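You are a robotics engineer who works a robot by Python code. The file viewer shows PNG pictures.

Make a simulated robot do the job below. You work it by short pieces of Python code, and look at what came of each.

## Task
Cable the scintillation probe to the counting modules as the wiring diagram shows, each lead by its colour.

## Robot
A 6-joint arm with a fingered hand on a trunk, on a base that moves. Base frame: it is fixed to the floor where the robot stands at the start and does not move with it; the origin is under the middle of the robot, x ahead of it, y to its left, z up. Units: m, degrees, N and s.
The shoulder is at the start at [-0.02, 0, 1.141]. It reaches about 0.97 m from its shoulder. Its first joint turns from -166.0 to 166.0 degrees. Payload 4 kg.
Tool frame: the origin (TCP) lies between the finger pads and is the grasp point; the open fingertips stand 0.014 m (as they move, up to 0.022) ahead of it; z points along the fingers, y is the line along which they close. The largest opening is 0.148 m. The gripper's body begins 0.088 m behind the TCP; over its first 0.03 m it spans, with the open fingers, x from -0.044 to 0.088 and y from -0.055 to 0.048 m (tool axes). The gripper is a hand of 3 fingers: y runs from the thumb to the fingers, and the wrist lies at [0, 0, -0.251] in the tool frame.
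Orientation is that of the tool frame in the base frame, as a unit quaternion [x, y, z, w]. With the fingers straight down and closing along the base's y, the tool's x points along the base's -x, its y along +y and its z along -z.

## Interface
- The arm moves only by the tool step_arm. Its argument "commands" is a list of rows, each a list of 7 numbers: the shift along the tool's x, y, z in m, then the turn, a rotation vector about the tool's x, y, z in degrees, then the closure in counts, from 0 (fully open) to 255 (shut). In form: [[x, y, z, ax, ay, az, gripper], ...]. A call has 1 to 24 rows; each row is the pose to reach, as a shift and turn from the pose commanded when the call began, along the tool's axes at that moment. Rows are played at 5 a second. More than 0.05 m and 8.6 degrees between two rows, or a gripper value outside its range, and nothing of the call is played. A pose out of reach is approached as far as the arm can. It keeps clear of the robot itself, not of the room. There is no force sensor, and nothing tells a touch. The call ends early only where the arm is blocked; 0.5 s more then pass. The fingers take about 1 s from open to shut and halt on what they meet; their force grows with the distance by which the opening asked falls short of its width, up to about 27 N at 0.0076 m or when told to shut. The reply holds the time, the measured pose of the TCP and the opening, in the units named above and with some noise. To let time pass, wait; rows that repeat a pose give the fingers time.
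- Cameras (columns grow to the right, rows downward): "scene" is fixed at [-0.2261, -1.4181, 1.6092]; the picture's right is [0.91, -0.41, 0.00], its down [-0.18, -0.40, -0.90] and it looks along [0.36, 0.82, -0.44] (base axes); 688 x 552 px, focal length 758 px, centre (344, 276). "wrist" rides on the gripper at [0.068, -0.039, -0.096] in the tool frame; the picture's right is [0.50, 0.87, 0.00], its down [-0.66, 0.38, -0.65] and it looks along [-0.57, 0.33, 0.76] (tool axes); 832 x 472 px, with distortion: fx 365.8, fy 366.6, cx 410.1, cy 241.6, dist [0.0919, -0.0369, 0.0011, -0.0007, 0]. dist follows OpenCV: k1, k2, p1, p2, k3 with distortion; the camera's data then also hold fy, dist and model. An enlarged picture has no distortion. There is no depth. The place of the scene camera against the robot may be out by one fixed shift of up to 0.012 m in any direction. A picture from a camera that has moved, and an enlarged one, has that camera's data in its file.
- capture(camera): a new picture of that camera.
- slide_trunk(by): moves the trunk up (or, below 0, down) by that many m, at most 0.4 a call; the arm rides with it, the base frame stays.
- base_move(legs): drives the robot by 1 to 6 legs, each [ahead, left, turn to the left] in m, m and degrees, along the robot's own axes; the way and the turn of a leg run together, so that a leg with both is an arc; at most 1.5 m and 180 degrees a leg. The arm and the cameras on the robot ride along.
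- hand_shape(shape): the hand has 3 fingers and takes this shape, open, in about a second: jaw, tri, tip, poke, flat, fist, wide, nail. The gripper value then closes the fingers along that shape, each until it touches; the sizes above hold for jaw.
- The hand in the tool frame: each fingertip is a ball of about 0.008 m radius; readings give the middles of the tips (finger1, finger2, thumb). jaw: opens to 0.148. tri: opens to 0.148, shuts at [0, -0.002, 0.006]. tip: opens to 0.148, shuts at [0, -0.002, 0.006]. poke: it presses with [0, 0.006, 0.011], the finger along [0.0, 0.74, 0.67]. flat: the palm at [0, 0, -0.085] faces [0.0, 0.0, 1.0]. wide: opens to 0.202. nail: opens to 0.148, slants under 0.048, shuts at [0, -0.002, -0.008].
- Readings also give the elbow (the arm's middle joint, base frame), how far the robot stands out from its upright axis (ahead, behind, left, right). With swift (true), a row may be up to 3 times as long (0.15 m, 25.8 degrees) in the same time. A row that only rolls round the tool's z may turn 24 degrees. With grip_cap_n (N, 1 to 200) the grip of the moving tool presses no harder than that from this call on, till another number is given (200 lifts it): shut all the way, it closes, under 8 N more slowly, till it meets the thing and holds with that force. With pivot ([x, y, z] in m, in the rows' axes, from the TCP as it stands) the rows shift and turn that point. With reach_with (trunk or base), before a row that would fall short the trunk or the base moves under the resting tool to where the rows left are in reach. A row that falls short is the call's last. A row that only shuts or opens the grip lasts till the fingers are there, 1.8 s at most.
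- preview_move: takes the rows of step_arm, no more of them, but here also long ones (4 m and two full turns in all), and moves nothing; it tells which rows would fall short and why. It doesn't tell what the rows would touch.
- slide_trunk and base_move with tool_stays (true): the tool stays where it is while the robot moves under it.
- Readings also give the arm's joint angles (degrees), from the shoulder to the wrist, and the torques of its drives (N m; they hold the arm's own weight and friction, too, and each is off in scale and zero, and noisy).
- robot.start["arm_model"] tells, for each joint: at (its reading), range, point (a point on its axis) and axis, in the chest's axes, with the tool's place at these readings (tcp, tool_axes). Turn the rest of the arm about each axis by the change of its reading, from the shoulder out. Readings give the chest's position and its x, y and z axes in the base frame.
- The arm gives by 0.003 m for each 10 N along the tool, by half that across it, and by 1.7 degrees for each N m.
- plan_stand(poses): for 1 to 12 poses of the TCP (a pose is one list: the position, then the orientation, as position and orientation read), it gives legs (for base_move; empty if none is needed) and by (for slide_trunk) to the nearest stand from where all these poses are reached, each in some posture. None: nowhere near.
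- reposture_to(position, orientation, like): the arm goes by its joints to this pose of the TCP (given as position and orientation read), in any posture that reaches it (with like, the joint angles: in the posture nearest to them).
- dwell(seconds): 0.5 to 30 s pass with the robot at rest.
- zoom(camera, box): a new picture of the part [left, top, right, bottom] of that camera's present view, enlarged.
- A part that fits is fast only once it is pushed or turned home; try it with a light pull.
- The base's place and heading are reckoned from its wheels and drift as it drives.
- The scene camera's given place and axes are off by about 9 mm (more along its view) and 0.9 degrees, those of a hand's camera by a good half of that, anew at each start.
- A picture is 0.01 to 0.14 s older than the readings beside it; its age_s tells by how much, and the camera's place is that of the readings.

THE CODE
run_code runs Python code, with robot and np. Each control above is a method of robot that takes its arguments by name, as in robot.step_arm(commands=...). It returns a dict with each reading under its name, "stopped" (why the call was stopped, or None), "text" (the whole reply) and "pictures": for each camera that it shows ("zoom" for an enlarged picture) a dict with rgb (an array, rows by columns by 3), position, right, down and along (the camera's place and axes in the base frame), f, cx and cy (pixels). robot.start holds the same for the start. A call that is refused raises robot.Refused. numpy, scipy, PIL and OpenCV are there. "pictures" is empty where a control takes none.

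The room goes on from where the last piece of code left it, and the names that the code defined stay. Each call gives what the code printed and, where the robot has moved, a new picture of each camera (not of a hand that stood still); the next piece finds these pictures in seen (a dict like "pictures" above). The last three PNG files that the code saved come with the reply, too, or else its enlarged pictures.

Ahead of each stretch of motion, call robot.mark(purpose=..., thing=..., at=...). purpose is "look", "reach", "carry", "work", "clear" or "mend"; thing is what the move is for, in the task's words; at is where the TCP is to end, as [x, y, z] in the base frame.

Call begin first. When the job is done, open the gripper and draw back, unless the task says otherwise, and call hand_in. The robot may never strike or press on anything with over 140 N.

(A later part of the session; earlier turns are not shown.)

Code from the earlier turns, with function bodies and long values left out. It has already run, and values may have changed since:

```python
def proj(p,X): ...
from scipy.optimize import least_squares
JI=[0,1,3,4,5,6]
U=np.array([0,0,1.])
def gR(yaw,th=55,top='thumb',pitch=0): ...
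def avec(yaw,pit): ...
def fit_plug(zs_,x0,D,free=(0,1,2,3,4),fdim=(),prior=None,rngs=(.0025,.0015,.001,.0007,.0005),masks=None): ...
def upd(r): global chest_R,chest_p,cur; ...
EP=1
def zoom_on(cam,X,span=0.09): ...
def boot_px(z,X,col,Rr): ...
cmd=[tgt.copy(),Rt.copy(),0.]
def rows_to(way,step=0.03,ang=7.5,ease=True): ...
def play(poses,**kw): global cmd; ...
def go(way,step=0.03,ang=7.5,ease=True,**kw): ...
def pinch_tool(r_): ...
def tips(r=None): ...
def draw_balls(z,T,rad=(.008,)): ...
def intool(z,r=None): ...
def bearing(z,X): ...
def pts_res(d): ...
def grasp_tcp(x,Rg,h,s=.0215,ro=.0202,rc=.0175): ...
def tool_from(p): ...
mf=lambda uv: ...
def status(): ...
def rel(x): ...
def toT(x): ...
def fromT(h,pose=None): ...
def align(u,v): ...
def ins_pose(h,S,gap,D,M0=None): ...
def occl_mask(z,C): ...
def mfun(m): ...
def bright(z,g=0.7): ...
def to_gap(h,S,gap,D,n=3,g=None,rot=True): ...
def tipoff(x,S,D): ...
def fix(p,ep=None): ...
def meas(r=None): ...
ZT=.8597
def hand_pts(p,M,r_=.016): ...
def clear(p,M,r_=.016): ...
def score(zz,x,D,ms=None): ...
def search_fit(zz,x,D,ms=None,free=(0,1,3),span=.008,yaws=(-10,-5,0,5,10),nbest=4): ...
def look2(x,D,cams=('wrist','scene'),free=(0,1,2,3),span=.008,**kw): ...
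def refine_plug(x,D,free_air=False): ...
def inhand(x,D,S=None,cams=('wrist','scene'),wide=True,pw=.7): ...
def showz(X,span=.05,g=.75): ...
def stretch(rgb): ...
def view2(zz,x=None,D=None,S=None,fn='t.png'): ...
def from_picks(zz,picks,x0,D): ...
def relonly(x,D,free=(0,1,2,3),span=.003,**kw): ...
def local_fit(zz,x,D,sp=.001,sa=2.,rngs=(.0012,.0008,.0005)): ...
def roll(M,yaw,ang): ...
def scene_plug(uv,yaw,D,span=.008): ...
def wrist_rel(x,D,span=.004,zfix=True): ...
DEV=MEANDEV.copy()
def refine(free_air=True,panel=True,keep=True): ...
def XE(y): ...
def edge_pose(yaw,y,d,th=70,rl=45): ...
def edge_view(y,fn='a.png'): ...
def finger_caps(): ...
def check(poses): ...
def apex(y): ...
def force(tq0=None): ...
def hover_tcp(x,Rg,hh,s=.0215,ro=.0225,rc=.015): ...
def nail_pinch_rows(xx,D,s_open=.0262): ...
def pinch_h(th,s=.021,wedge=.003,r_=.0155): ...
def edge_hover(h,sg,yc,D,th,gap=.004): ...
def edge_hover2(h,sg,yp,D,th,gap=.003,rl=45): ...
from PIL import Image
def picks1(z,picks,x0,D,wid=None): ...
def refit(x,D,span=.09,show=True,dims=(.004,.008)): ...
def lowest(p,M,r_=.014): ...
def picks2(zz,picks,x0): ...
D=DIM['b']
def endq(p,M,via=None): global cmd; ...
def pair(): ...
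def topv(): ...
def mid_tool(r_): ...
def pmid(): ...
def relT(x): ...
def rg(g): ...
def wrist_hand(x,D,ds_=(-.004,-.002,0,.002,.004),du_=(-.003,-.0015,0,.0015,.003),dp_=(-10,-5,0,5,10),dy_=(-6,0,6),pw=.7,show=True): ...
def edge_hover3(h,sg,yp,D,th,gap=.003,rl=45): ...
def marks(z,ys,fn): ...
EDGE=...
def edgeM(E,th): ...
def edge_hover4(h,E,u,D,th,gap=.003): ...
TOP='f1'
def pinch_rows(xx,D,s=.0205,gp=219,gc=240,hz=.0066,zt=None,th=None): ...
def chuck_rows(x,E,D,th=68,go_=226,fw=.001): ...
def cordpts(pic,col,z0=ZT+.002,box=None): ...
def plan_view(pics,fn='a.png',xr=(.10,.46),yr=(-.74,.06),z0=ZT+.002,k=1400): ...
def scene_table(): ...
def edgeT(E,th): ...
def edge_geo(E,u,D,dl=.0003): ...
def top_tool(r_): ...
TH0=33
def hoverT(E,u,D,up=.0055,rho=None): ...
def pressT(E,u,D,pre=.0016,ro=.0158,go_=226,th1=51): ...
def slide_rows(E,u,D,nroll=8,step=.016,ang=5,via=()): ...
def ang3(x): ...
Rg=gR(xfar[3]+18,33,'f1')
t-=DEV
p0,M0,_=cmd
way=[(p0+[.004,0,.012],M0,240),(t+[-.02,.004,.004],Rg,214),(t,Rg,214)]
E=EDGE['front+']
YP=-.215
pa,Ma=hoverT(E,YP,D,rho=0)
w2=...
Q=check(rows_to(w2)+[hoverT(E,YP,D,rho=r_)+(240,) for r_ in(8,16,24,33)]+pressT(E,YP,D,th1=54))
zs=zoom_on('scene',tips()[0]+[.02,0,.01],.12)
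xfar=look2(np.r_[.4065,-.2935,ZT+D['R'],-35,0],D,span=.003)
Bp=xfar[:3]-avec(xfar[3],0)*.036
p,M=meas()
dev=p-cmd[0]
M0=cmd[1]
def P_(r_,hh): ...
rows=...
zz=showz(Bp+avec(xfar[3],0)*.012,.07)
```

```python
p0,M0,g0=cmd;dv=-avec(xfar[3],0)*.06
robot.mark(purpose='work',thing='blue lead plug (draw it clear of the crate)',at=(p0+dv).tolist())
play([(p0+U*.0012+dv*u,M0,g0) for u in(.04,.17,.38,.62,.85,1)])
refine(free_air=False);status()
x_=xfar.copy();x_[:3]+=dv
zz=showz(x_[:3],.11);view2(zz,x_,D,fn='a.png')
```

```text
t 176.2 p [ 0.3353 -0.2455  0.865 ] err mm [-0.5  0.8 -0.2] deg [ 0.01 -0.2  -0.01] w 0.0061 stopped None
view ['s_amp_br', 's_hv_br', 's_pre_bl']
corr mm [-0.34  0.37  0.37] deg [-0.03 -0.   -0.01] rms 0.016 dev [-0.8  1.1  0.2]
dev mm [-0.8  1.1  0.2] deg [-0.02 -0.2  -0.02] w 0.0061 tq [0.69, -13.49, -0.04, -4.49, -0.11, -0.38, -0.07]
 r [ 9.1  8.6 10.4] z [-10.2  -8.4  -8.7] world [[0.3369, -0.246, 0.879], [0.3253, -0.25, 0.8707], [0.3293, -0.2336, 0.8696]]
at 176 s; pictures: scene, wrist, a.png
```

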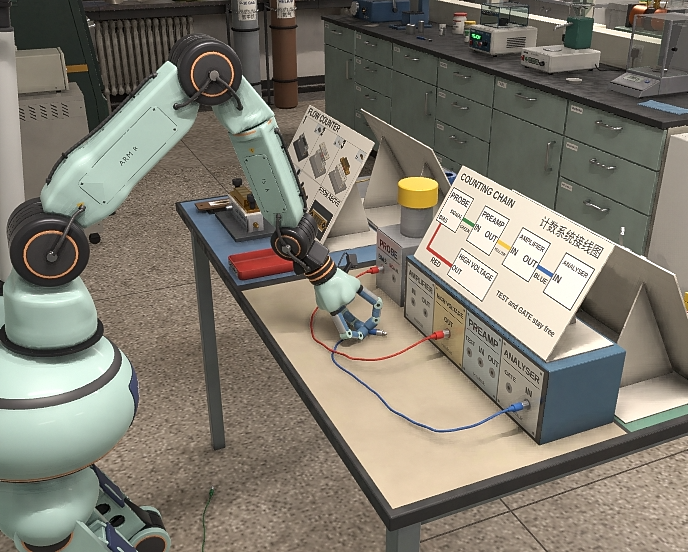

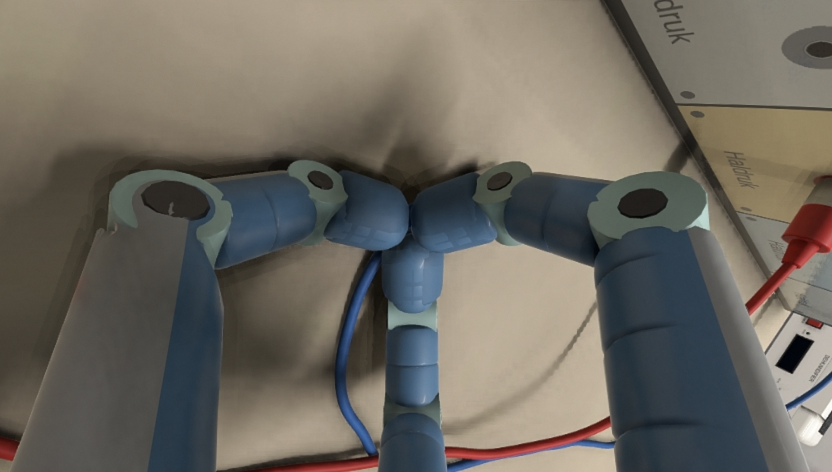

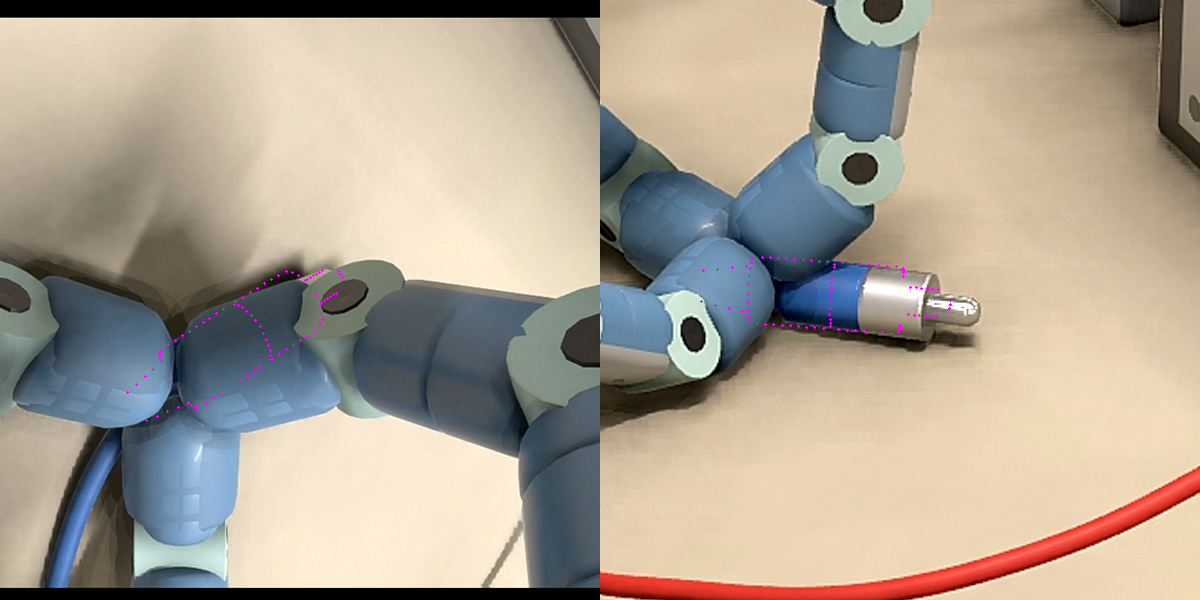

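```python
x_=np.r_[xfar[:3]+dv*.9,-38,0];x_[2]=ZT+D['R']
Rg=gR(-32,30,TOP);t=hover_tcp(x_,Rg,.026,s=.019);p0,M0,g0=cmd
rows=[(p0+U*.004,M0,225)]+rows_to([(p0+U*.015,M0,208),(t,Rg,205)],step=.012,ang=4)[1:];check(rows);print(len(rows))
robot.mark(purpose='reach',thing='blue lead plug (far end)',at=t.tolist())
play(rows);refine();status()
zz=showz(x_[:3],.09);view2(zz,x_,D,fn='a.png')
```

```text
end q [ -1.  35. 111.  93. -16.  -4.] margin [163.  83.  28.  71.  98. 137.] min|j6| 15.0 max step 14.0
5
t 177.7 p [ 0.3555 -0.2593  0.8843] err mm [-1.3  0.1  0.2] deg [-0.03 -0.05  0.13] w 0.0274 stopped None
view ['amp_out', 's_amp_br']
corr mm [ 0.04  0.32 -0.01] deg [ 0.01 -0.02  0.01] rms 0.08 dev [-1.2  0.4  0.2]
dev mm [-1.2  0.4  0.2] deg [-0.02 -0.07  0.14] w 0.0274 tq [0.37, -14.65, -0.07, -5.2, -0.23, -0.33, -0.02]
 r [21.1 22.  22.1] z [-8.  -8.  -8.3] world [[0.3678, -0.2663, 0.9017], [0.3343, -0.2686, 0.886], [0.3536, -0.2355, 0.8857]]
at 178 s; pictures: scene, wrist, a.png
```

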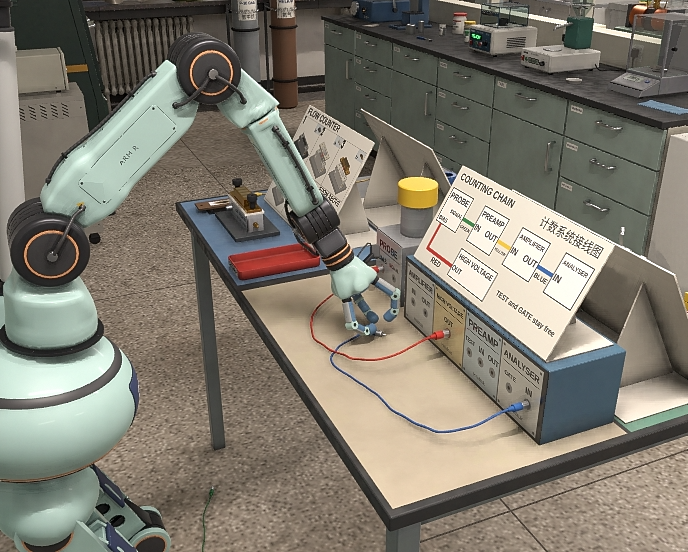

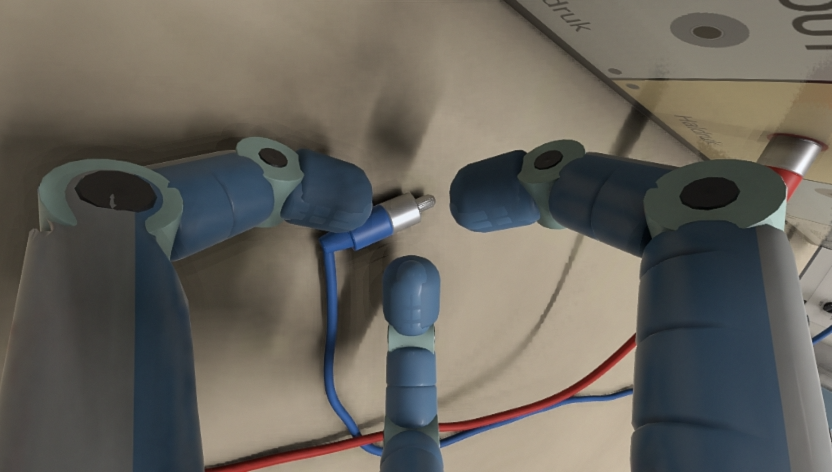

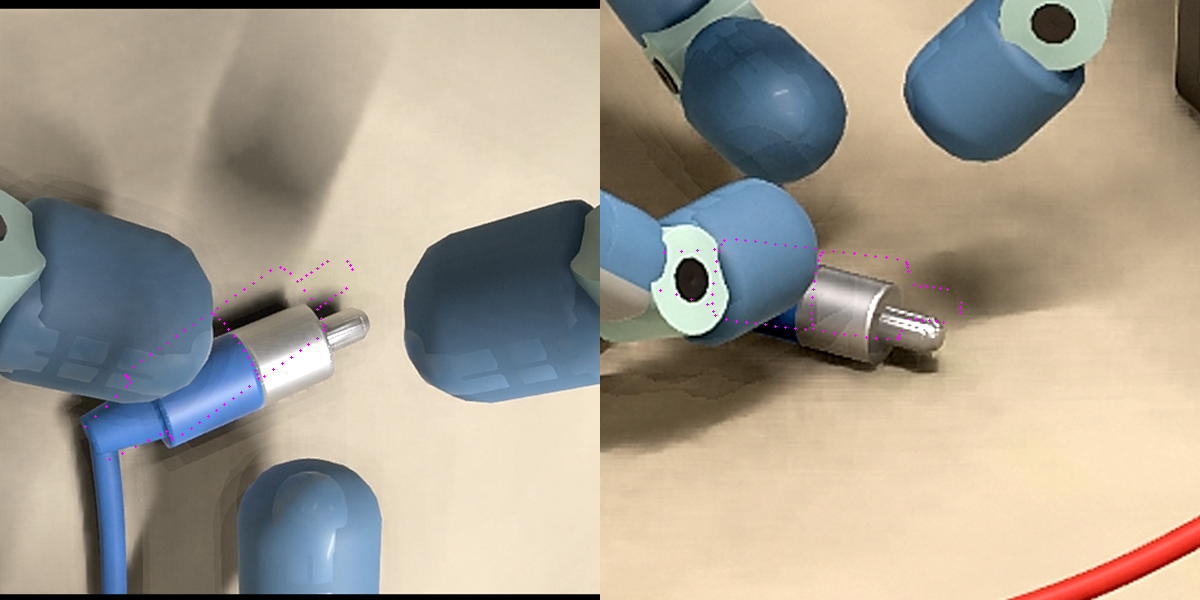

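```python
xp=picks2(zz,[(0,.009,(368,320)),(0,-.0375,(96,432)),(1,.009,(343,338)),(1,0,(283,324))],x_);xp[2]=ZT+D['R'];xp[4]=0
xfar=look2(xp,D,span=.003);xfar[2]=ZT+D['R']
xq=xfar.copy();Bq=xfar[:3]-avec(xfar[3],0)*.0212;xq[3]+=7;xq[:3]=Bq+avec(xq[3],0)*.0212
rows=pinch_rows(xq,D,s=.0212,hz=.0074);check(rows);print(len(rows),clear(rows[-3][0]+DEV,rows[-3][1],.018))
play(rows,grip_cap_n=6)
refine(free_air=False);status()
xb4=wrist_hand(xq,D,dy_=(-6,-3,0,3),dp_=(-4,0,4))
```

```text
picks [  0.3565  -0.2703   0.8662 -54.1155  -3.1977] [ 0.4  0.4 -1.7  1.  -0.7  1.2  2.6 -0.9 -0.4 -0.1]
fit [  0.3564  -0.2697   0.8657 -51.0389   0.    ] score 0.211
  s 4.5 dist 37.7 up 36.1
  s -14.7 dist 26.1 up 20.3
  s -28.3 dist 27.9 up 20.0
shift [ -4.8  -1.6 -20.8] yaw -12.0
end q [ -4.  39. 108. 101. -22.   1.] margin [160.  79.  37.  59.  92. 168.] min|j6| 19.0 max step 6.0
7 {}
t 179.6 p [ 0.351  -0.2604  0.865 ] err mm [-1.   0.6  1.7] deg [ 0.11 -0.06  0.08] w 0.0173 stopped None
view []
dev mm [-1.   0.6  1.7] deg [ 0.11 -0.06  0.08] w 0.0173 tq [0.4, -12.59, -0.07, -4.19, -0.03, -0.09, -0.12]
 r [13.4 14.5 13.5] z [-11.8 -10.  -10.1] world [[0.3545, -0.265, 0.8819], [0.3344, -0.2627, 0.8706], [0.351, -0.2444, 0.8703]]
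in hand [  0.3569  -0.2693   0.8672 -52.2109   1.6643] score 0.199
   s -4.4 up 14.6 lat -3.0 | s -18.8 up 0.4 lat -14.2 | s -23.2 up 6.3 lat 9.3  theta 28.3 yaw 8.2
at 180 s; pictures: scene, wrist, t.png, a.png
```

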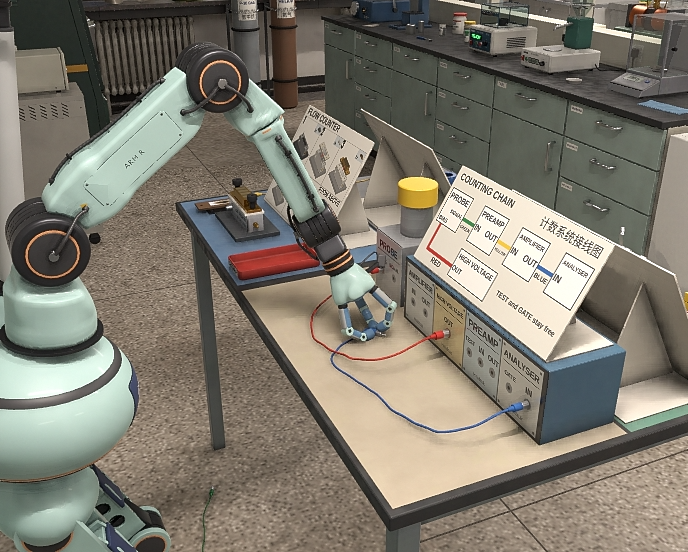

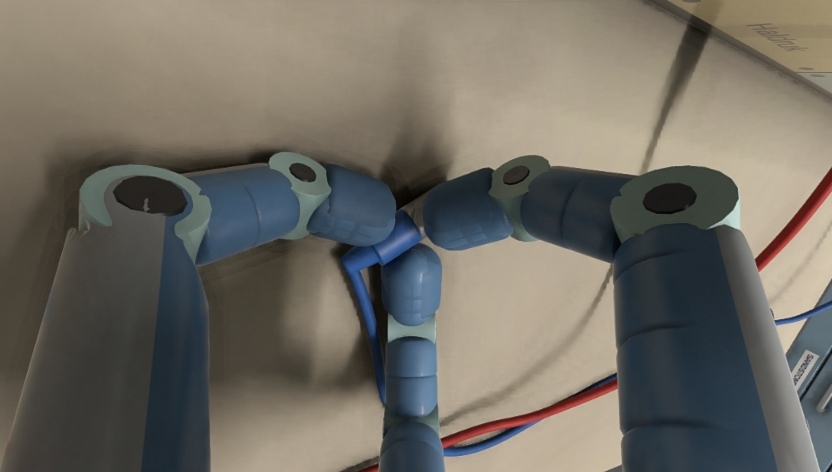

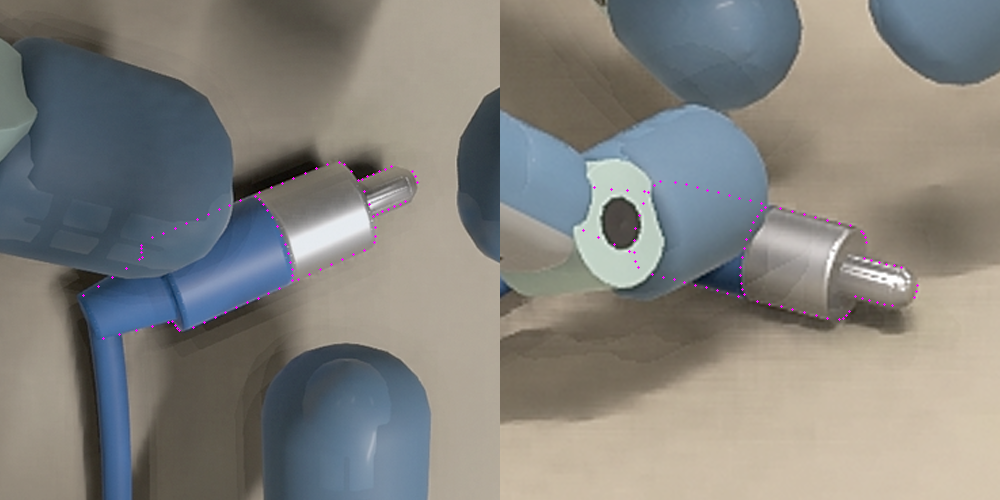

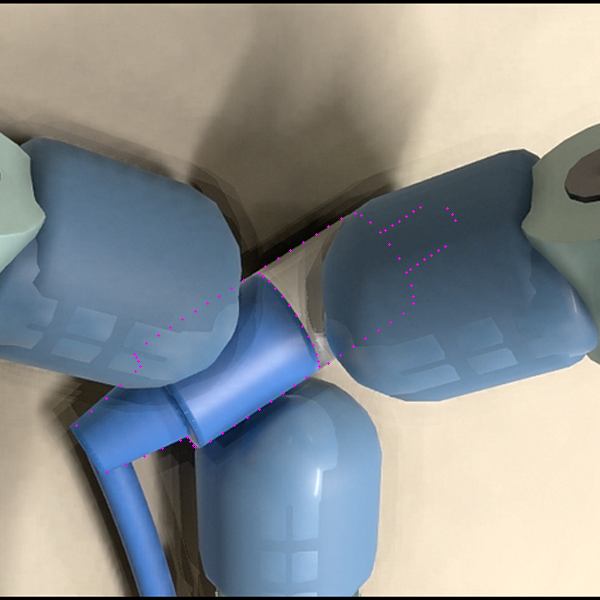

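```python
E=EDGE['front+'];YP=-.217;hh=toT(xb4);g0=cmd[2]
def WP(xy,yaw,ht,th=TH0):
    M=gR(yaw,th,TOP);return (np.r_[xy,ZT+ht]-M@mid_tool(.0136)-DEV,M,g0)
pa,Ma=hoverT(E,YP,D,rho=0)
way=[WP((.340,-.250),-38,.0118,31),WP((.325,-.225),10,.0122),WP((.288,-.205),55,.018),WP((.235,-.203),83,.0185),WP((.19,-.211),90,.017),WP((.168,YP),90,.0115)]
rows=rows_to(way,step=.02,ang=6.5);Q=check(rows);print(len(rows),np.round(Q[:,4:]).tolist())
plan_view([scene_table()],'b.png',xr=(.1,.46),yr=(-.5,-.05),k=1800)
robot.mark(purpose='carry',thing='blue lead plug to the table edge for a three-finger grip',at=pa.tolist())
play(rows,grip_cap_n=6)
refine();status()
x=wrist_hand(fromT(hh),D,dy_=(-5,0,5,10));rel(x)
plan_view([scene_table()],'t.png',xr=(.1,.46),yr=(-.7,-.05),k=1600)
```

```text
end q [  20.   35.  122. -127.  -43.   83.] margin [144.  80.  25.  36.  70.  70.] min|j6| 13.0 max step 17.0
26 [[92.0, -20.0, 6.0], [81.0, -18.0, 11.0], [70.0, -16.0, 17.0], [56.0, -15.0, 25.0], [40.0, -14.0, 35.0], [24.0, -13.0, 46.0], [6.0, -13.0, 57.0], [-10.0, -14.0, 67.0], [-25.0, -15.0, 76.0], [-39.0, -17.0, 83.0], [-52.0, -19.0, 89.0], [-64.0, -21.0, 94.0], [-74.0, -23.0, 97.0], [-83.0, -25.0, 99.0], [-91.0, -28.0, 101.0], [-98.0, -31.0, 102.0], [-105.0, -33.0, 102.0], [-110.0, -36.0, 101.0], [-115.0, -39.0, 99.0], [-119.0, -41.0, 98.0], [-123.0, -43.0, 95.0], [-126.0, -44.0, 93.0], [-127.0, -44.0, 91.0], [-128.0, -45.0, 88.0], [-128.0, -44.0, 85.0], [-127.0, -43.0, 83.0]]
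t 185.0 p [ 0.198  -0.2     0.8728] err mm [-1.9 -0.3 -1. ] deg [ 0.15 -0.04 -0.04] w 0.0144 stopped None
t 185.8 p [ 0.1694 -0.207   0.8678] err mm [ 0.1  0.6 -0. ] deg [-0.24  0.01  0.19] w 0.0143 stopped None
view []
dev mm [-1.   0.8 -0.1] deg [-0.24  0.01  0.19] w 0.0143 tq [1.01, -12.49, 0.15, -2.88, -0.24, -0.53, 0.06]
 r [12.3 14.1 15.4] z [-10.4  -9.   -9.2] world [[0.169, -0.202, 0.8832], [0.1816, -0.2157, 0.8727], [0.1552, -0.2185, 0.8712]]
in hand [  0.1712  -0.1969   0.8634  84.2499 -11.6013] score 0.141
   s -9.2 up 18.4 lat -0.6 | s -19.2 up 4.0 lat -12.8 | s -24.2 up 4.6 lat 13.3  theta 44.4 yaw 5.8
  s -9.2 dist 18.4 up 17.9
  s -19.2 dist 13.4 up 5.4
  s -24.2 dist 14.1 up 2.9
at 186 s; pictures: scene, wrist, b.png, a.png, t.png
```

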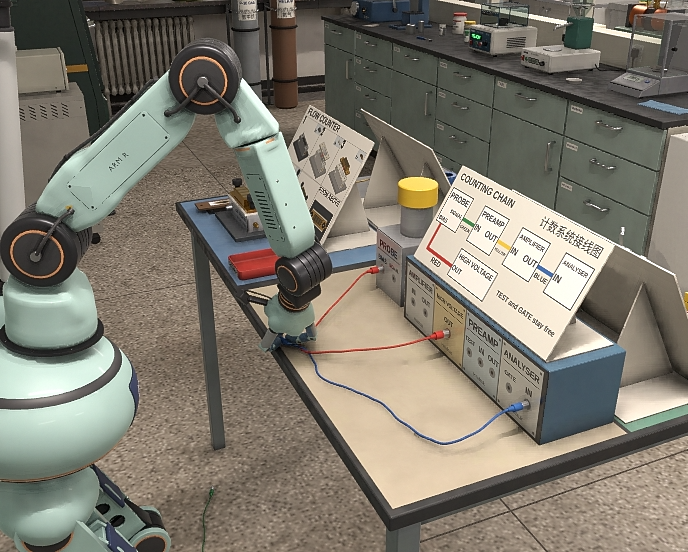

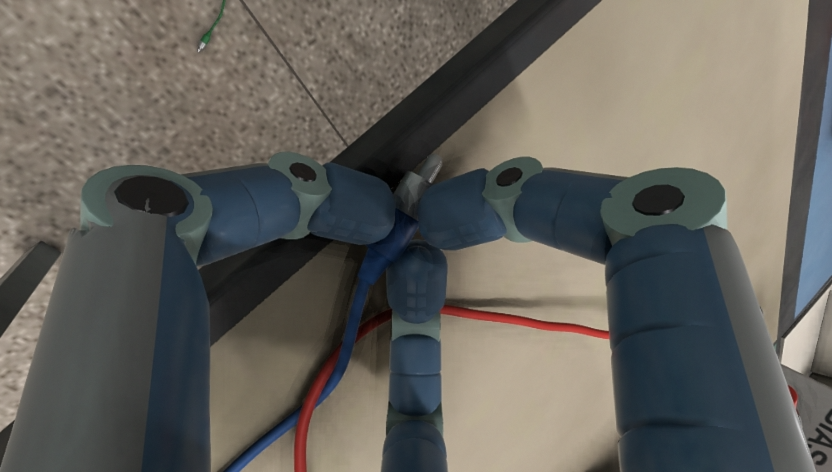

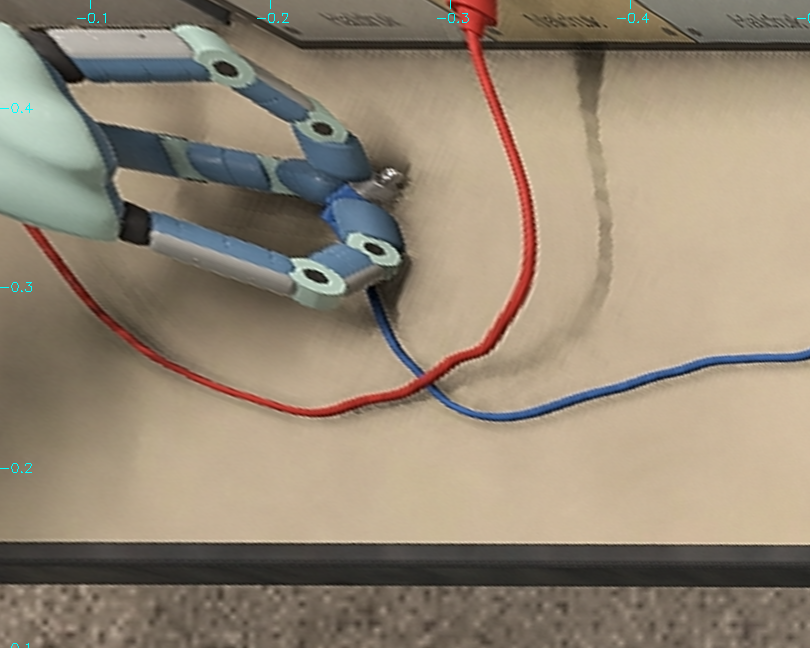

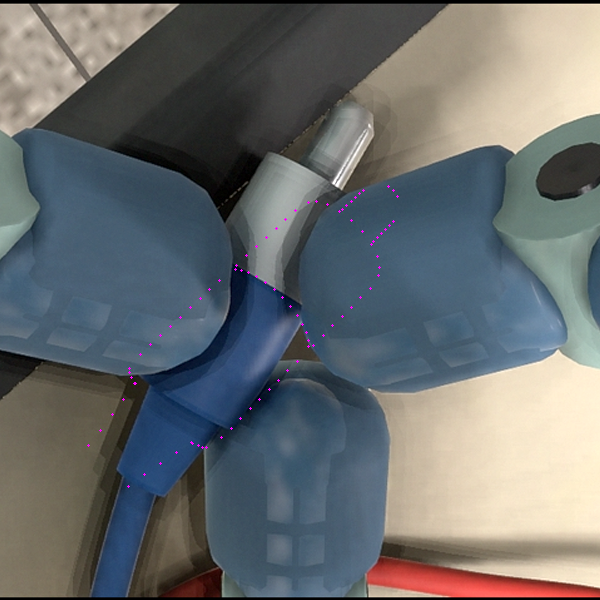

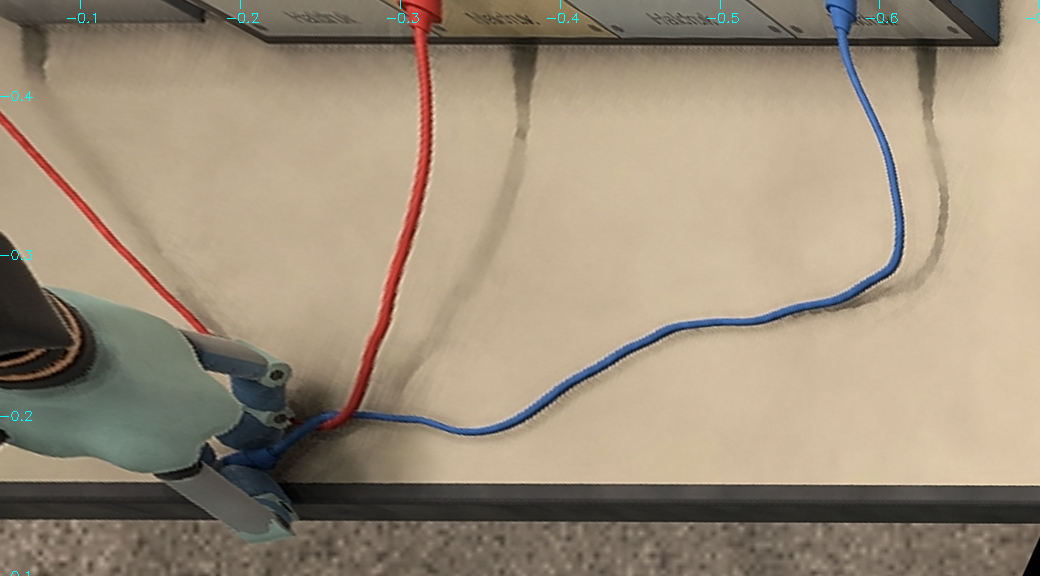

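```python
z=showz(x[:3]-avec(*x[3:])*.0095,.064)[0];Image.fromarray(stretch(z['rgb'])).save('b.png')
mid,lat=pmid()
def picks_lat(z,picks,x0,zp=None):
    mid,lat=pmid()
    def res(x):
        a=avec(*x[3:]);r=[]
        for s,uv in picks:
            X=x[:3]+a*s;r+=list((proj(z,X)[0]-np.array(uv))*((X-z['position'])@z['along'])/z['f']/.0003)
        d=mid-x[:3];return np.r_[r,((d-a*(d@a))@lat)/.0008,(x[3:]-x0[3:])/np.array([30,5])]
    s=least_squares(res,x0,x_scale='jac');print('picks',s.x,np.round(s.fun,1));return s.x
for yp in(-.217,-.195,-.18,-.165):
    Q=check(rows_to([hoverT(E,yp,D,rho=0)+(240,)])+[hoverT(E,yp,D,rho=r_)+(240,) for r_ in(8,16,24,33)]+pressT(E,yp,D,th1=54));print(yp,Q[:,3].max())
```

```text
end q [  34.   48.  128. -101.  -64.   19.] margin [130.  70.   4.  38.  51.  93.] min|j6| 39.0 max step 19.0
-0.217 142.59838984163568
end q [ 31.  48. 130. -97. -63.  17.] margin [133.  70.   3.  39.  52.  91.] min|j6| 38.0 max step 20.0
-0.195 144.27112906361177
end q [ 29.  48. 131. -94. -63.  16.] margin [135.  70.   2.  40.  52.  91.] min|j6| 37.0 max step 21.0
-0.18 145.2705063364252
end q [ 26.  48. 132. -92. -63.  14.] margin [138.  70.   1.  39.  52.  91.] min|j6| 37.0 max step 21.0
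-0.165 146.1492361690335
at 186 s; pictures: b.png
```

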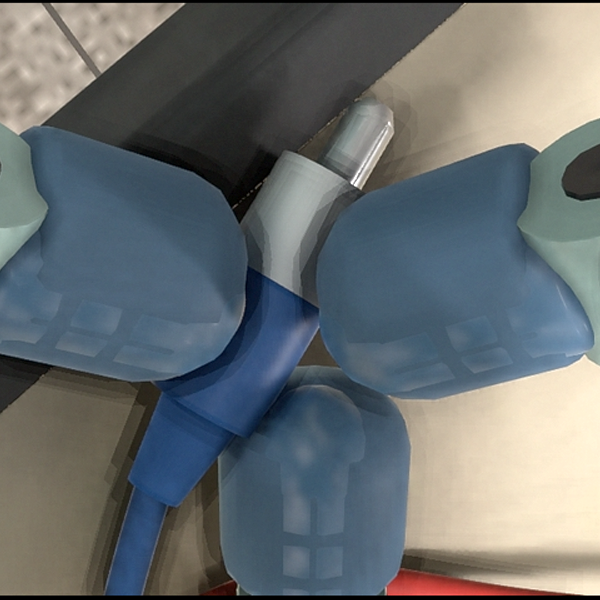

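```python
def picks_tab(z,picks,x0,zs=.0007):
    def res(x):
        a=avec(*x[3:]);r=[]
        for s,uv in picks:
            X=x[:3]+a*s;r+=list((proj(z,X)[0]-np.array(uv))*((X-z['position'])@z['along'])/z['f']/.0003)
        return np.r_[r,(x[2]-ZT-D['R'])/zs,(x[3:]-x0[3:])/np.array([30,3])]
    s=least_squares(res,x0,x_scale='jac');print('picks',s.x,np.round(s.fun,1));return s.x
xp=picks_tab(z,[(.009,(381,104)),(0,(330,182)),(-.0275,(203,398)),(-.0375,(153,485))],np.r_[x[:2],.866,105,0])
ms=[mfun(occl_mask(z,xp[:3]-avec(*xp[3:])*.019))]
x,_,e=fit_plug([z],xp,D,masks=ms,rngs=(.001,.0007,.0005),prior=lambda v:np.r_[(v[:3]-xp[:3])/.001,(v[3:]-xp[3:])/3]);print(x,score([z],x,D,ms));rel(x);relT(x);view2([z],x,D)
```

```text
picks [  0.1621  -0.1957   0.8653 111.3514   2.0243] [-0.5 -0.2  1.5 -1.  -0.9  2.1  0.1 -0.8 -0.7  0.2  0.7]
[  0.1617  -0.1962   0.8667 108.4257  -2.4758] 0.24401397
  s -8.5 dist 16.9 up 16.1
  s -25.0 dist 13.6 up 4.9
  s -19.3 dist 13.7 up 3.6
   s -8.5 up 16.8 lat 2.1 | s -25.0 up 9.7 lat -9.5 | s -19.3 up -2.2 lat 13.6  theta 35.4 yaw -18.2
at 186 s; pictures: t.png
```

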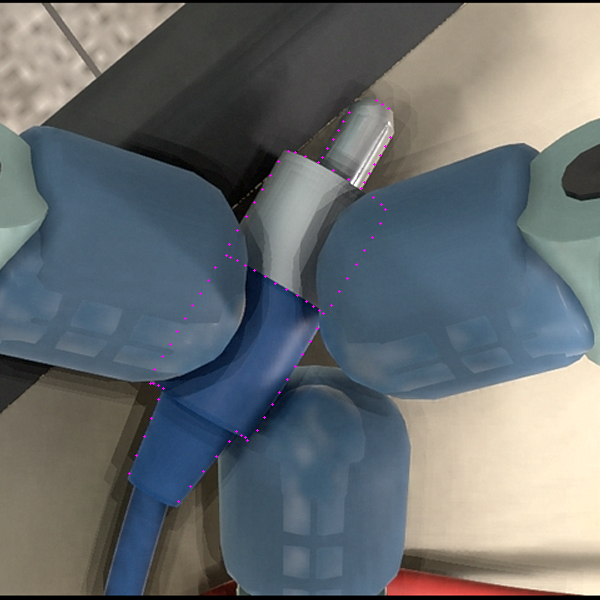

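```python
tq0=np.array(cur['joint torques']);hh=toT(x);p0,M0,g0=cmd;dv=np.array([-.008,.02,0])
play([(p0+dv*u,M0,g0) for u in(.3,.7,1)])
refine();status();force(tq0)
x=wrist_hand(fromT(hh),D,dy_=(-5,0,5),dp_=(-4,0,4),pw=.2);rel(x)
plan_view([scene_table()],'t.png',xr=(.1,.46),yr=(-.7,-.05),k=1600)
```

```text
t 186.7 p [ 0.1611 -0.1868  0.8681] err mm [-0.2  0.8  0.2] deg [-0.17  0.16  0.07] w 0.0108 stopped None
view []
dev mm [-1.1  0.9 -0. ] deg [-0.17  0.16  0.07] w 0.0108 tq [1.53, -12.51, 0.15, -3.0, 0.0, -0.7, -0.1]
 r [ 9.6 13.6 14.3] z [-10.2  -9.3  -7.2] world [[0.16, -0.1842, 0.8816], [0.1733, -0.1949, 0.8736], [0.1481, -0.1969, 0.8699]]
force on world N [0.4 0.3 0.7]
in hand [  0.1531  -0.1754   0.8657 109.435   -4.1046] score 0.234
   s -11.7 up 15.2 lat 3.1 | s -25.6 up 10.8 lat -8.8 | s -18.9 up -2.5 lat 12.0  theta 37.2 yaw -19.3
  s -11.7 dist 15.5 up 15.0
  s -25.6 dist 13.9 up 6.0
  s -18.9 dist 12.2 up 2.8
at 187 s; pictures: scene, wrist, a.png, t.png
```

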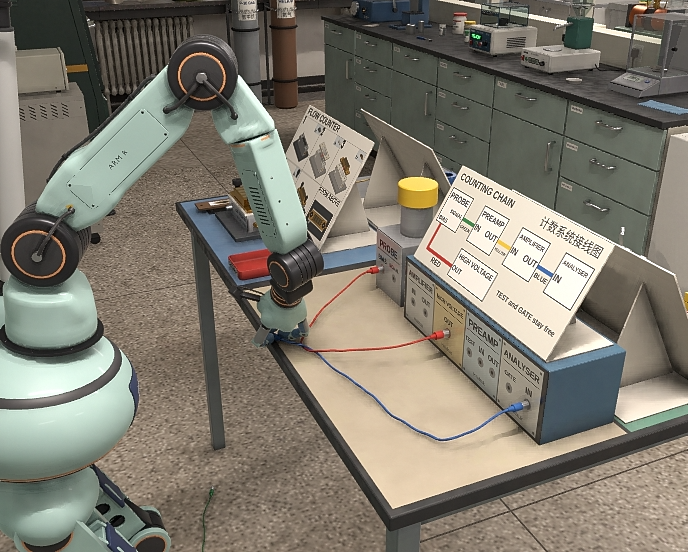

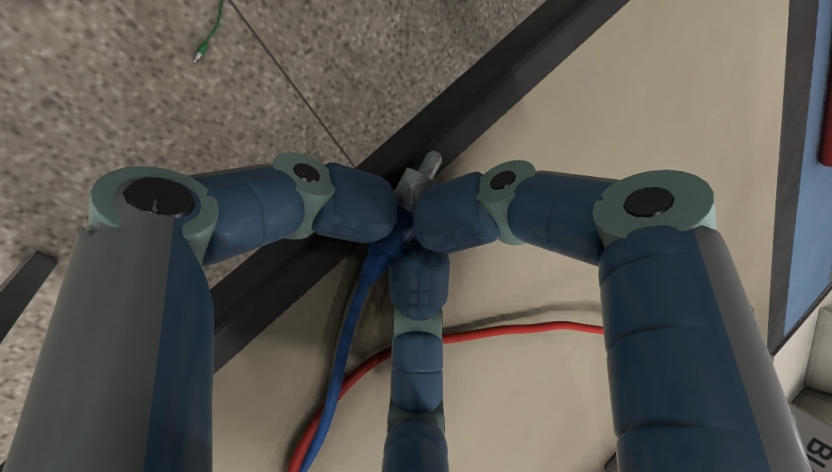

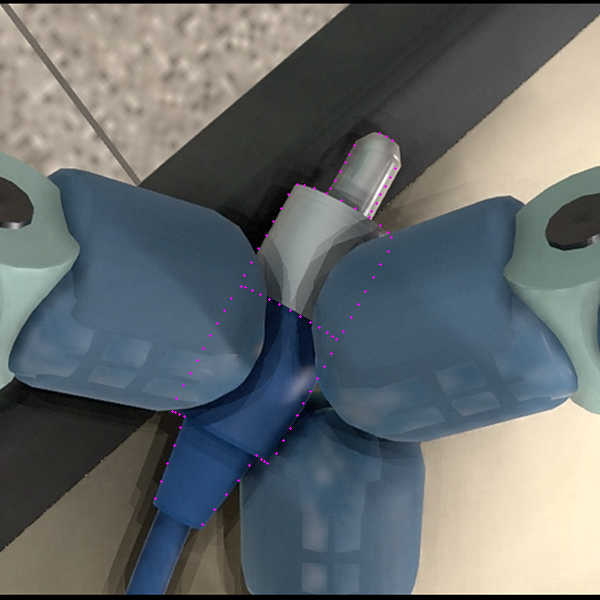

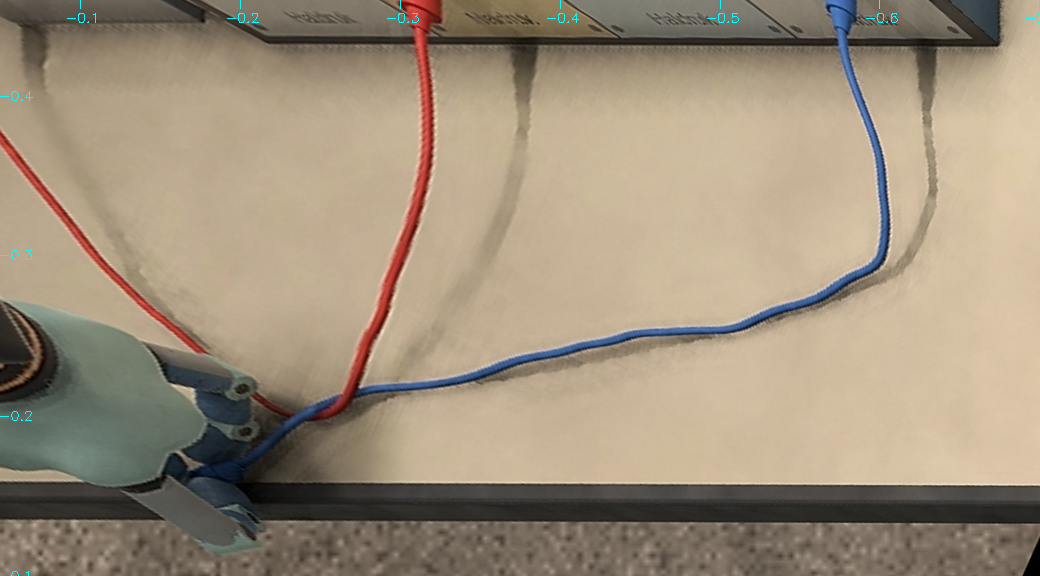

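```python
g0=cmd[2]
way=[WP((.150,-.172),90,.0122),WP((.160,-.185),82,.012),WP((.174,-.203),76,.0112)]
rows=rows_to(way,step=.012,ang=6)
pl,Ml,_=rows[-1];xe=fromT(toT(x),(pl+DEV,Ml));print('expected',xe);xe[2]=ZT+D['R'];xe[4]=0
Rg=gR(100,30,TOP);xe2=xe.copy();xe2[3]=100;t=hover_tcp(xe2,Rg,.025,s=.0205)
rows+=[(pl,Ml,208),(pl+U*.008,Ml,205)];sv=list(cmd);cmd[:]=list(rows[-1]);rows+=rows_to([(t,Rg,205)],step=.01,ang=8,ease=False);cmd[:]=sv
check(rows);print(len(rows))
robot.mark(purpose='mend',thing='blue lead plug (free the cord, pinch it squarely)',at=t.tolist())
play(rows);refine();status()
zz=showz(xe[:3]-avec(xe[3],0)*.015,.09);view2(zz,xe,D,fn='a.png');plan_view([scene_table()],'t.png',xr=(.1,.46),yr=(-.7,-.05),k=1600)
```

```text
expected [ 0.1724 -0.1803  0.8654 95.3499 -3.999 ]
end q [  15.   33.  119. -137.  -45.   88.] margin [145.  85.  19.  27.  70.  84.] min|j6| 38.0 max step 7.0
13
t 191.4 p [ 0.1749 -0.1897  0.8826] err mm [-0.4  1.1 -0.5] deg [-0.26 -0.06  0.19] w 0.0284 stopped None
view []
dev mm [-1.1  0.9 -0.2] deg [-0.26 -0.06  0.19] w 0.0284 tq [1.47, -13.22, -0.07, -4.51, -0.05, -0.63, -0.03]
 r [21.9 21.7 22.5] z [-8.1 -7.5 -8.2] world [[0.1716, -0.1751, 0.9008], [0.1948, -0.2, 0.8838], [0.1575, -0.2069, 0.8844]]
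at 191 s; pictures: scene, wrist, a.png, t.png
```

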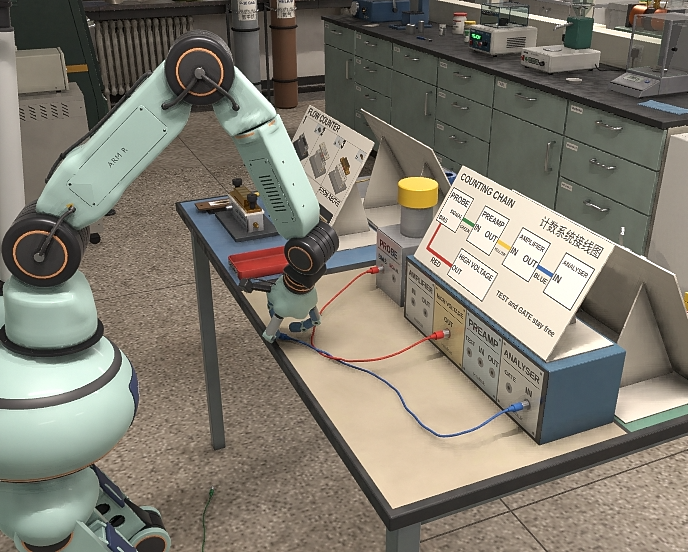

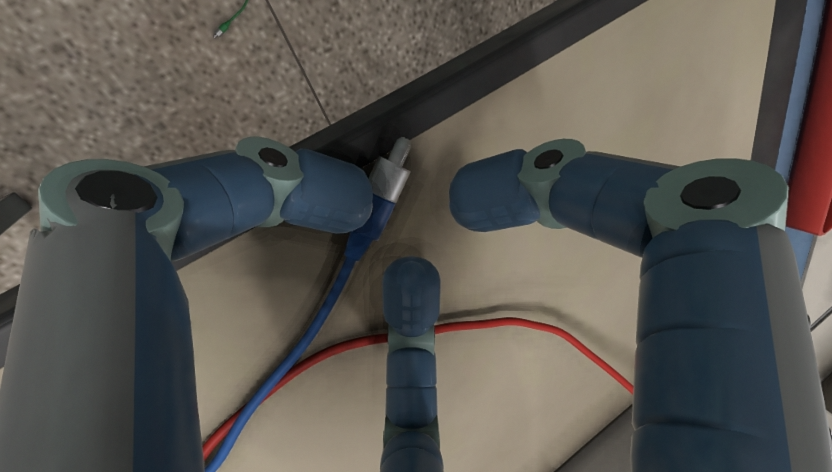

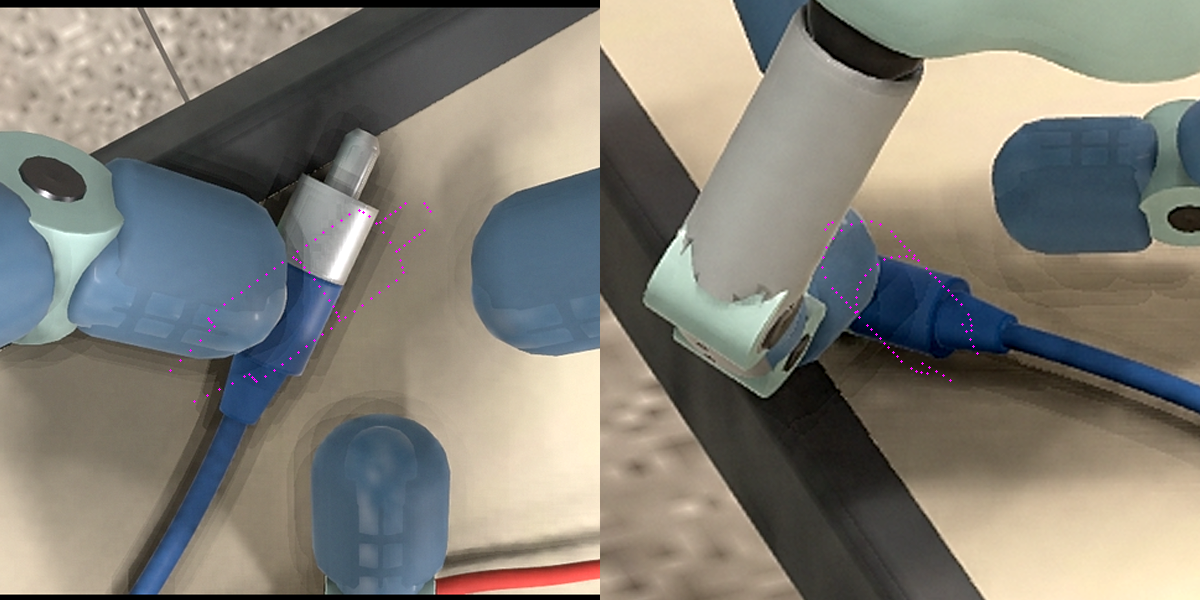

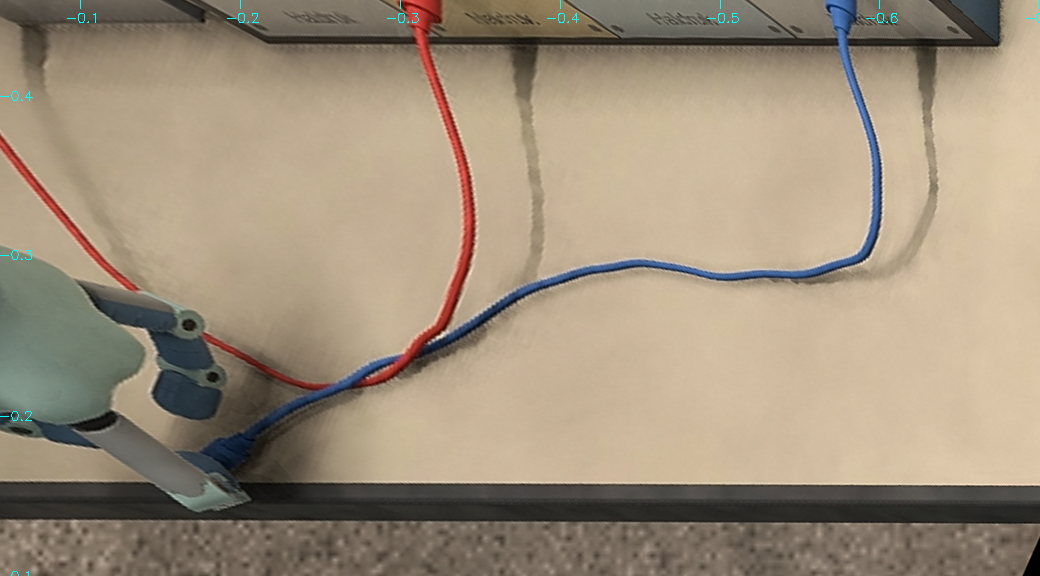

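```python
xp=picks2(zz,[(0,.009,(364,132)),(0,0,(337,200)),(0,-.0375,(243,412)),(1,-.0375,(410,337))],np.r_[.163,-.183,.866,125,0]);xp[2]=ZT+D['R'];xp[4]=0
xfar=look2(xp,D,span=.003);xfar[2]=ZT+D['R']
xq=xfar.copy();Bq=xfar[:3]-avec(xfar[3],0)*.0215;xq[3]+=3;xq[:3]=Bq+avec(xq[3],0)*.0215
rows=pinch_rows(xq,D,s=.0215,hz=.0068);Q=check(rows);print(len(rows))
```

```text
picks [  0.1591  -0.186    0.8743 136.5271  14.2369] [-0.1  1.5 -0.  -1.5  0.   0.  -0.1 -0.2  0.3  0.4]
fit [  0.1618  -0.1826   0.8665 127.484    0.    ] score 0.234
  s -0.0 dist 36.5 up 34.3
  s -33.9 dist 23.3 up 17.3
  s -16.7 dist 25.6 up 17.9
shift [ -6.3  -1.7 -20.1] yaw 30.5
end q [  10.   39.  109. -155.  -52.   79.] margin [150.  79.  30.   8.  61.  86.] min|j6| 47.0 max step 4.0
10
at 191 s; pictures: t.png
```

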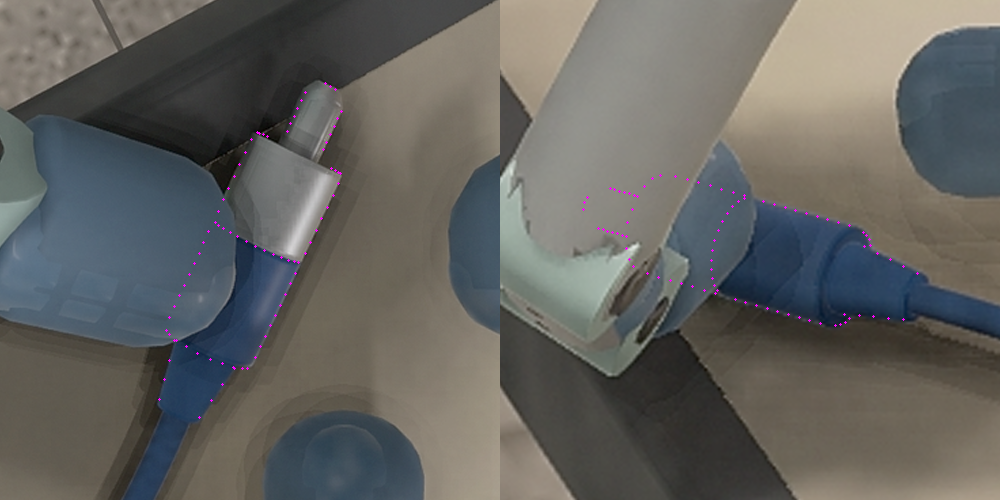

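```python
robot.mark(purpose='reach',thing='blue lead plug (far end)',at=rows[-1][0].tolist())
play(rows,grip_cap_n=6)
refine(free_air=False);status()
xb4=wrist_hand(xfar,D,dy_=(-3,0,3),dp_=(-4,0,4));rel(xb4)
YP=-.192;rows=slide_rows(E,YP,D,nroll=5,step=.012,ang=7.5);Q=check(rows+pressT(E,YP,D,th1=54));print(len(rows))
```

```text
t 194.0 p [ 0.1678 -0.1917  0.8656] err mm [-1.2  0.8  2.6] deg [ 0.02 -0.07  0.03] w 0.0163 stopped None
view []
dev mm [-1.2  0.8  2.6] deg [ 0.02 -0.07  0.03] w 0.0163 tq [0.95, -12.18, -0.12, -3.93, 0.04, 0.22, -0.17]
 r [12.4 14.1 14.9] z [-10.1 -10.4 -10.1] world [[0.1637, -0.1877, 0.8806], [0.1845, -0.1928, 0.8709], [0.1653, -0.2088, 0.8707]]
in hand [  0.1607  -0.1828   0.8654 128.9853   0.5767] score 0.216
   s -5.6 up 15.3 lat 0.1 | s -22.7 up 5.2 lat -12.4 | s -23.0 up 6.2 lat 12.5  theta 29.4 yaw 1.5
  s -5.6 dist 15.3 up 15.3
  s -22.7 dist 13.5 up 5.8
  s -23.0 dist 14.0 up 5.6
end q [ 30.  48. 130. -96. -63.  17.] margin [134.  70.   3.   9.  52.  91.] min|j6| 38.0 max step 17.0
12
at 194 s; pictures: scene, wrist, a.png
```

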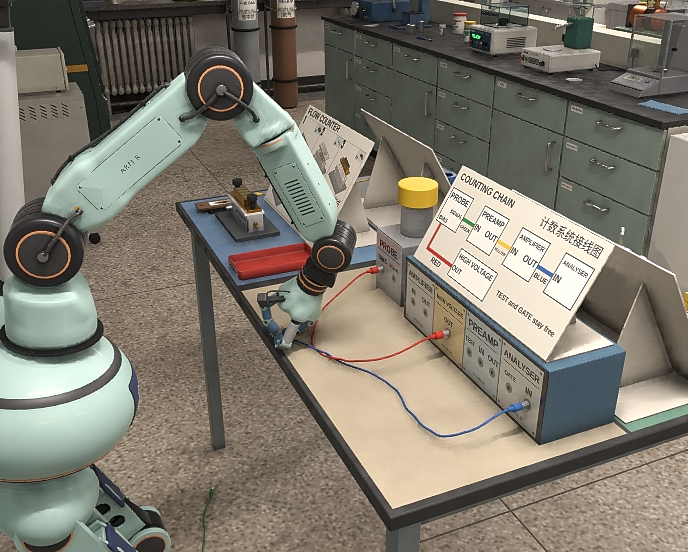

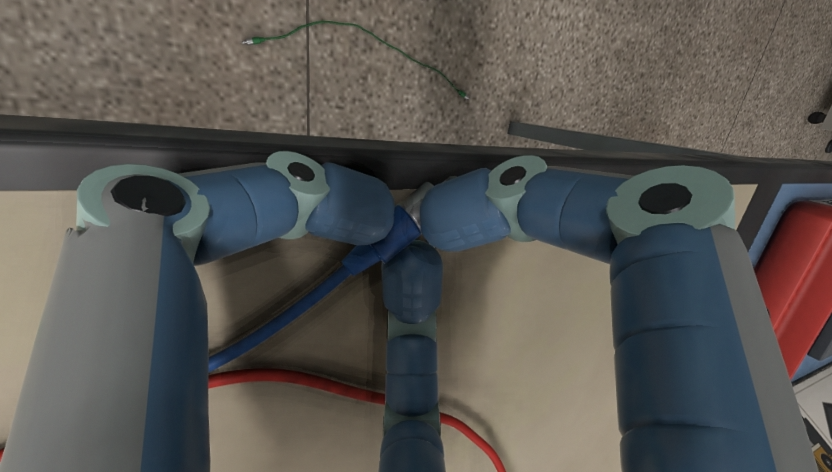

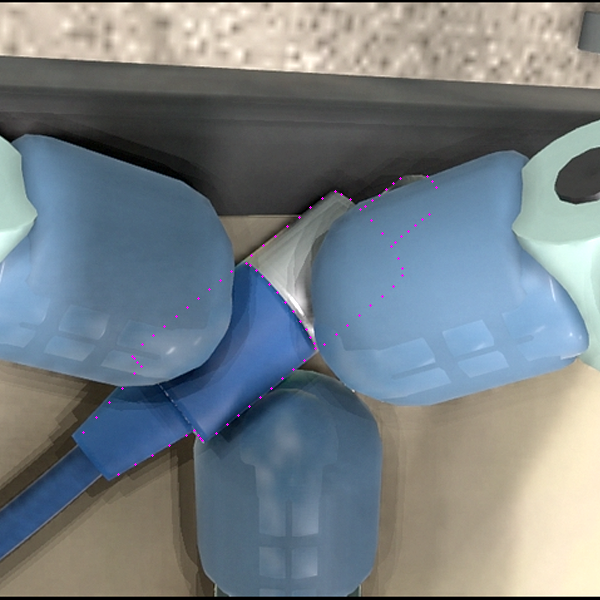

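```python
GW=fix(robot.zoom(camera='wrist',box=[225,0,495,153])['pictures']['zoom'],EP);GW1=fix(robot.zoom(camera='wrist',box=[225,15,305,60])['pictures']['zoom'],EP);GW2=fix(robot.zoom(camera='wrist',box=[420,70,500,115])['pictures']['zoom'],EP)
hh=toT(xb4)
robot.mark(purpose='carry',thing='blue lead plug to the table edge for a three-finger grip',at=rows[-1][0].tolist())
play(rows,grip_cap_n=6)
refine();status()
x=wrist_hand(fromT(hh),D,dy_=(-4,0,4,8,12));rel(x)
B,e,n,inw=edge_geo(E,YP,D);mid,lat=pmid();a=avec(*x[3:]);Bx=x[:3]+a*((mid-x[:3])@a);print('plug - target mm',np.round((Bx-B)*1e3,1),'pair up',(mid-B)@n*1e3,'pair lat',(mid-B)@np.cross(n,e)*1e3)
edge_view(YP,'b.png')
```

```text
t 196.9 p [ 0.1479 -0.1813  0.8674] err mm [-0.9  1.2  0.1] deg [-0.12  0.06 -0.08] w 0.0139 stopped None
view ['signal', 's_amp_br']
corr mm [-0.19  0.14 -0.04] deg [ 0.04 -0.01  0.01] rms 0.018 dev [-1.1  1.4  0.1]
dev mm [-1.1  1.4  0.1] deg [-0.08  0.06 -0.06] w 0.0139 tq [1.39, -11.2, -0.12, -1.15, -0.22, -0.9, -0.03]
 r [12.8 13.5 15.2] z [-8.8 -8.9 -8.7] world [[0.1405, -0.1752, 0.8798], [0.1554, -0.1914, 0.8772], [0.1348, -0.1921, 0.8629]]
in hand [ 0.1475 -0.1696  0.8648 90.624  -4.5454] score 0.241
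   s -6.7 up 16.1 lat -0.7 | s -22.8 up 5.7 lat -11.8 | s -22.2 up 3.0 lat 13.2  theta 36.3 yaw -3.2
  s -6.7 dist 16.1 up 14.4
  s -22.8 dist 13.1 up 10.6
  s -22.2 dist 13.5 up -3.7
plug - target mm [0.  0.  0.8] pair up 4.9780094644542086 pair lat -0.12181743009591628
at 197 s; pictures: scene, wrist, a.png, b.png
```

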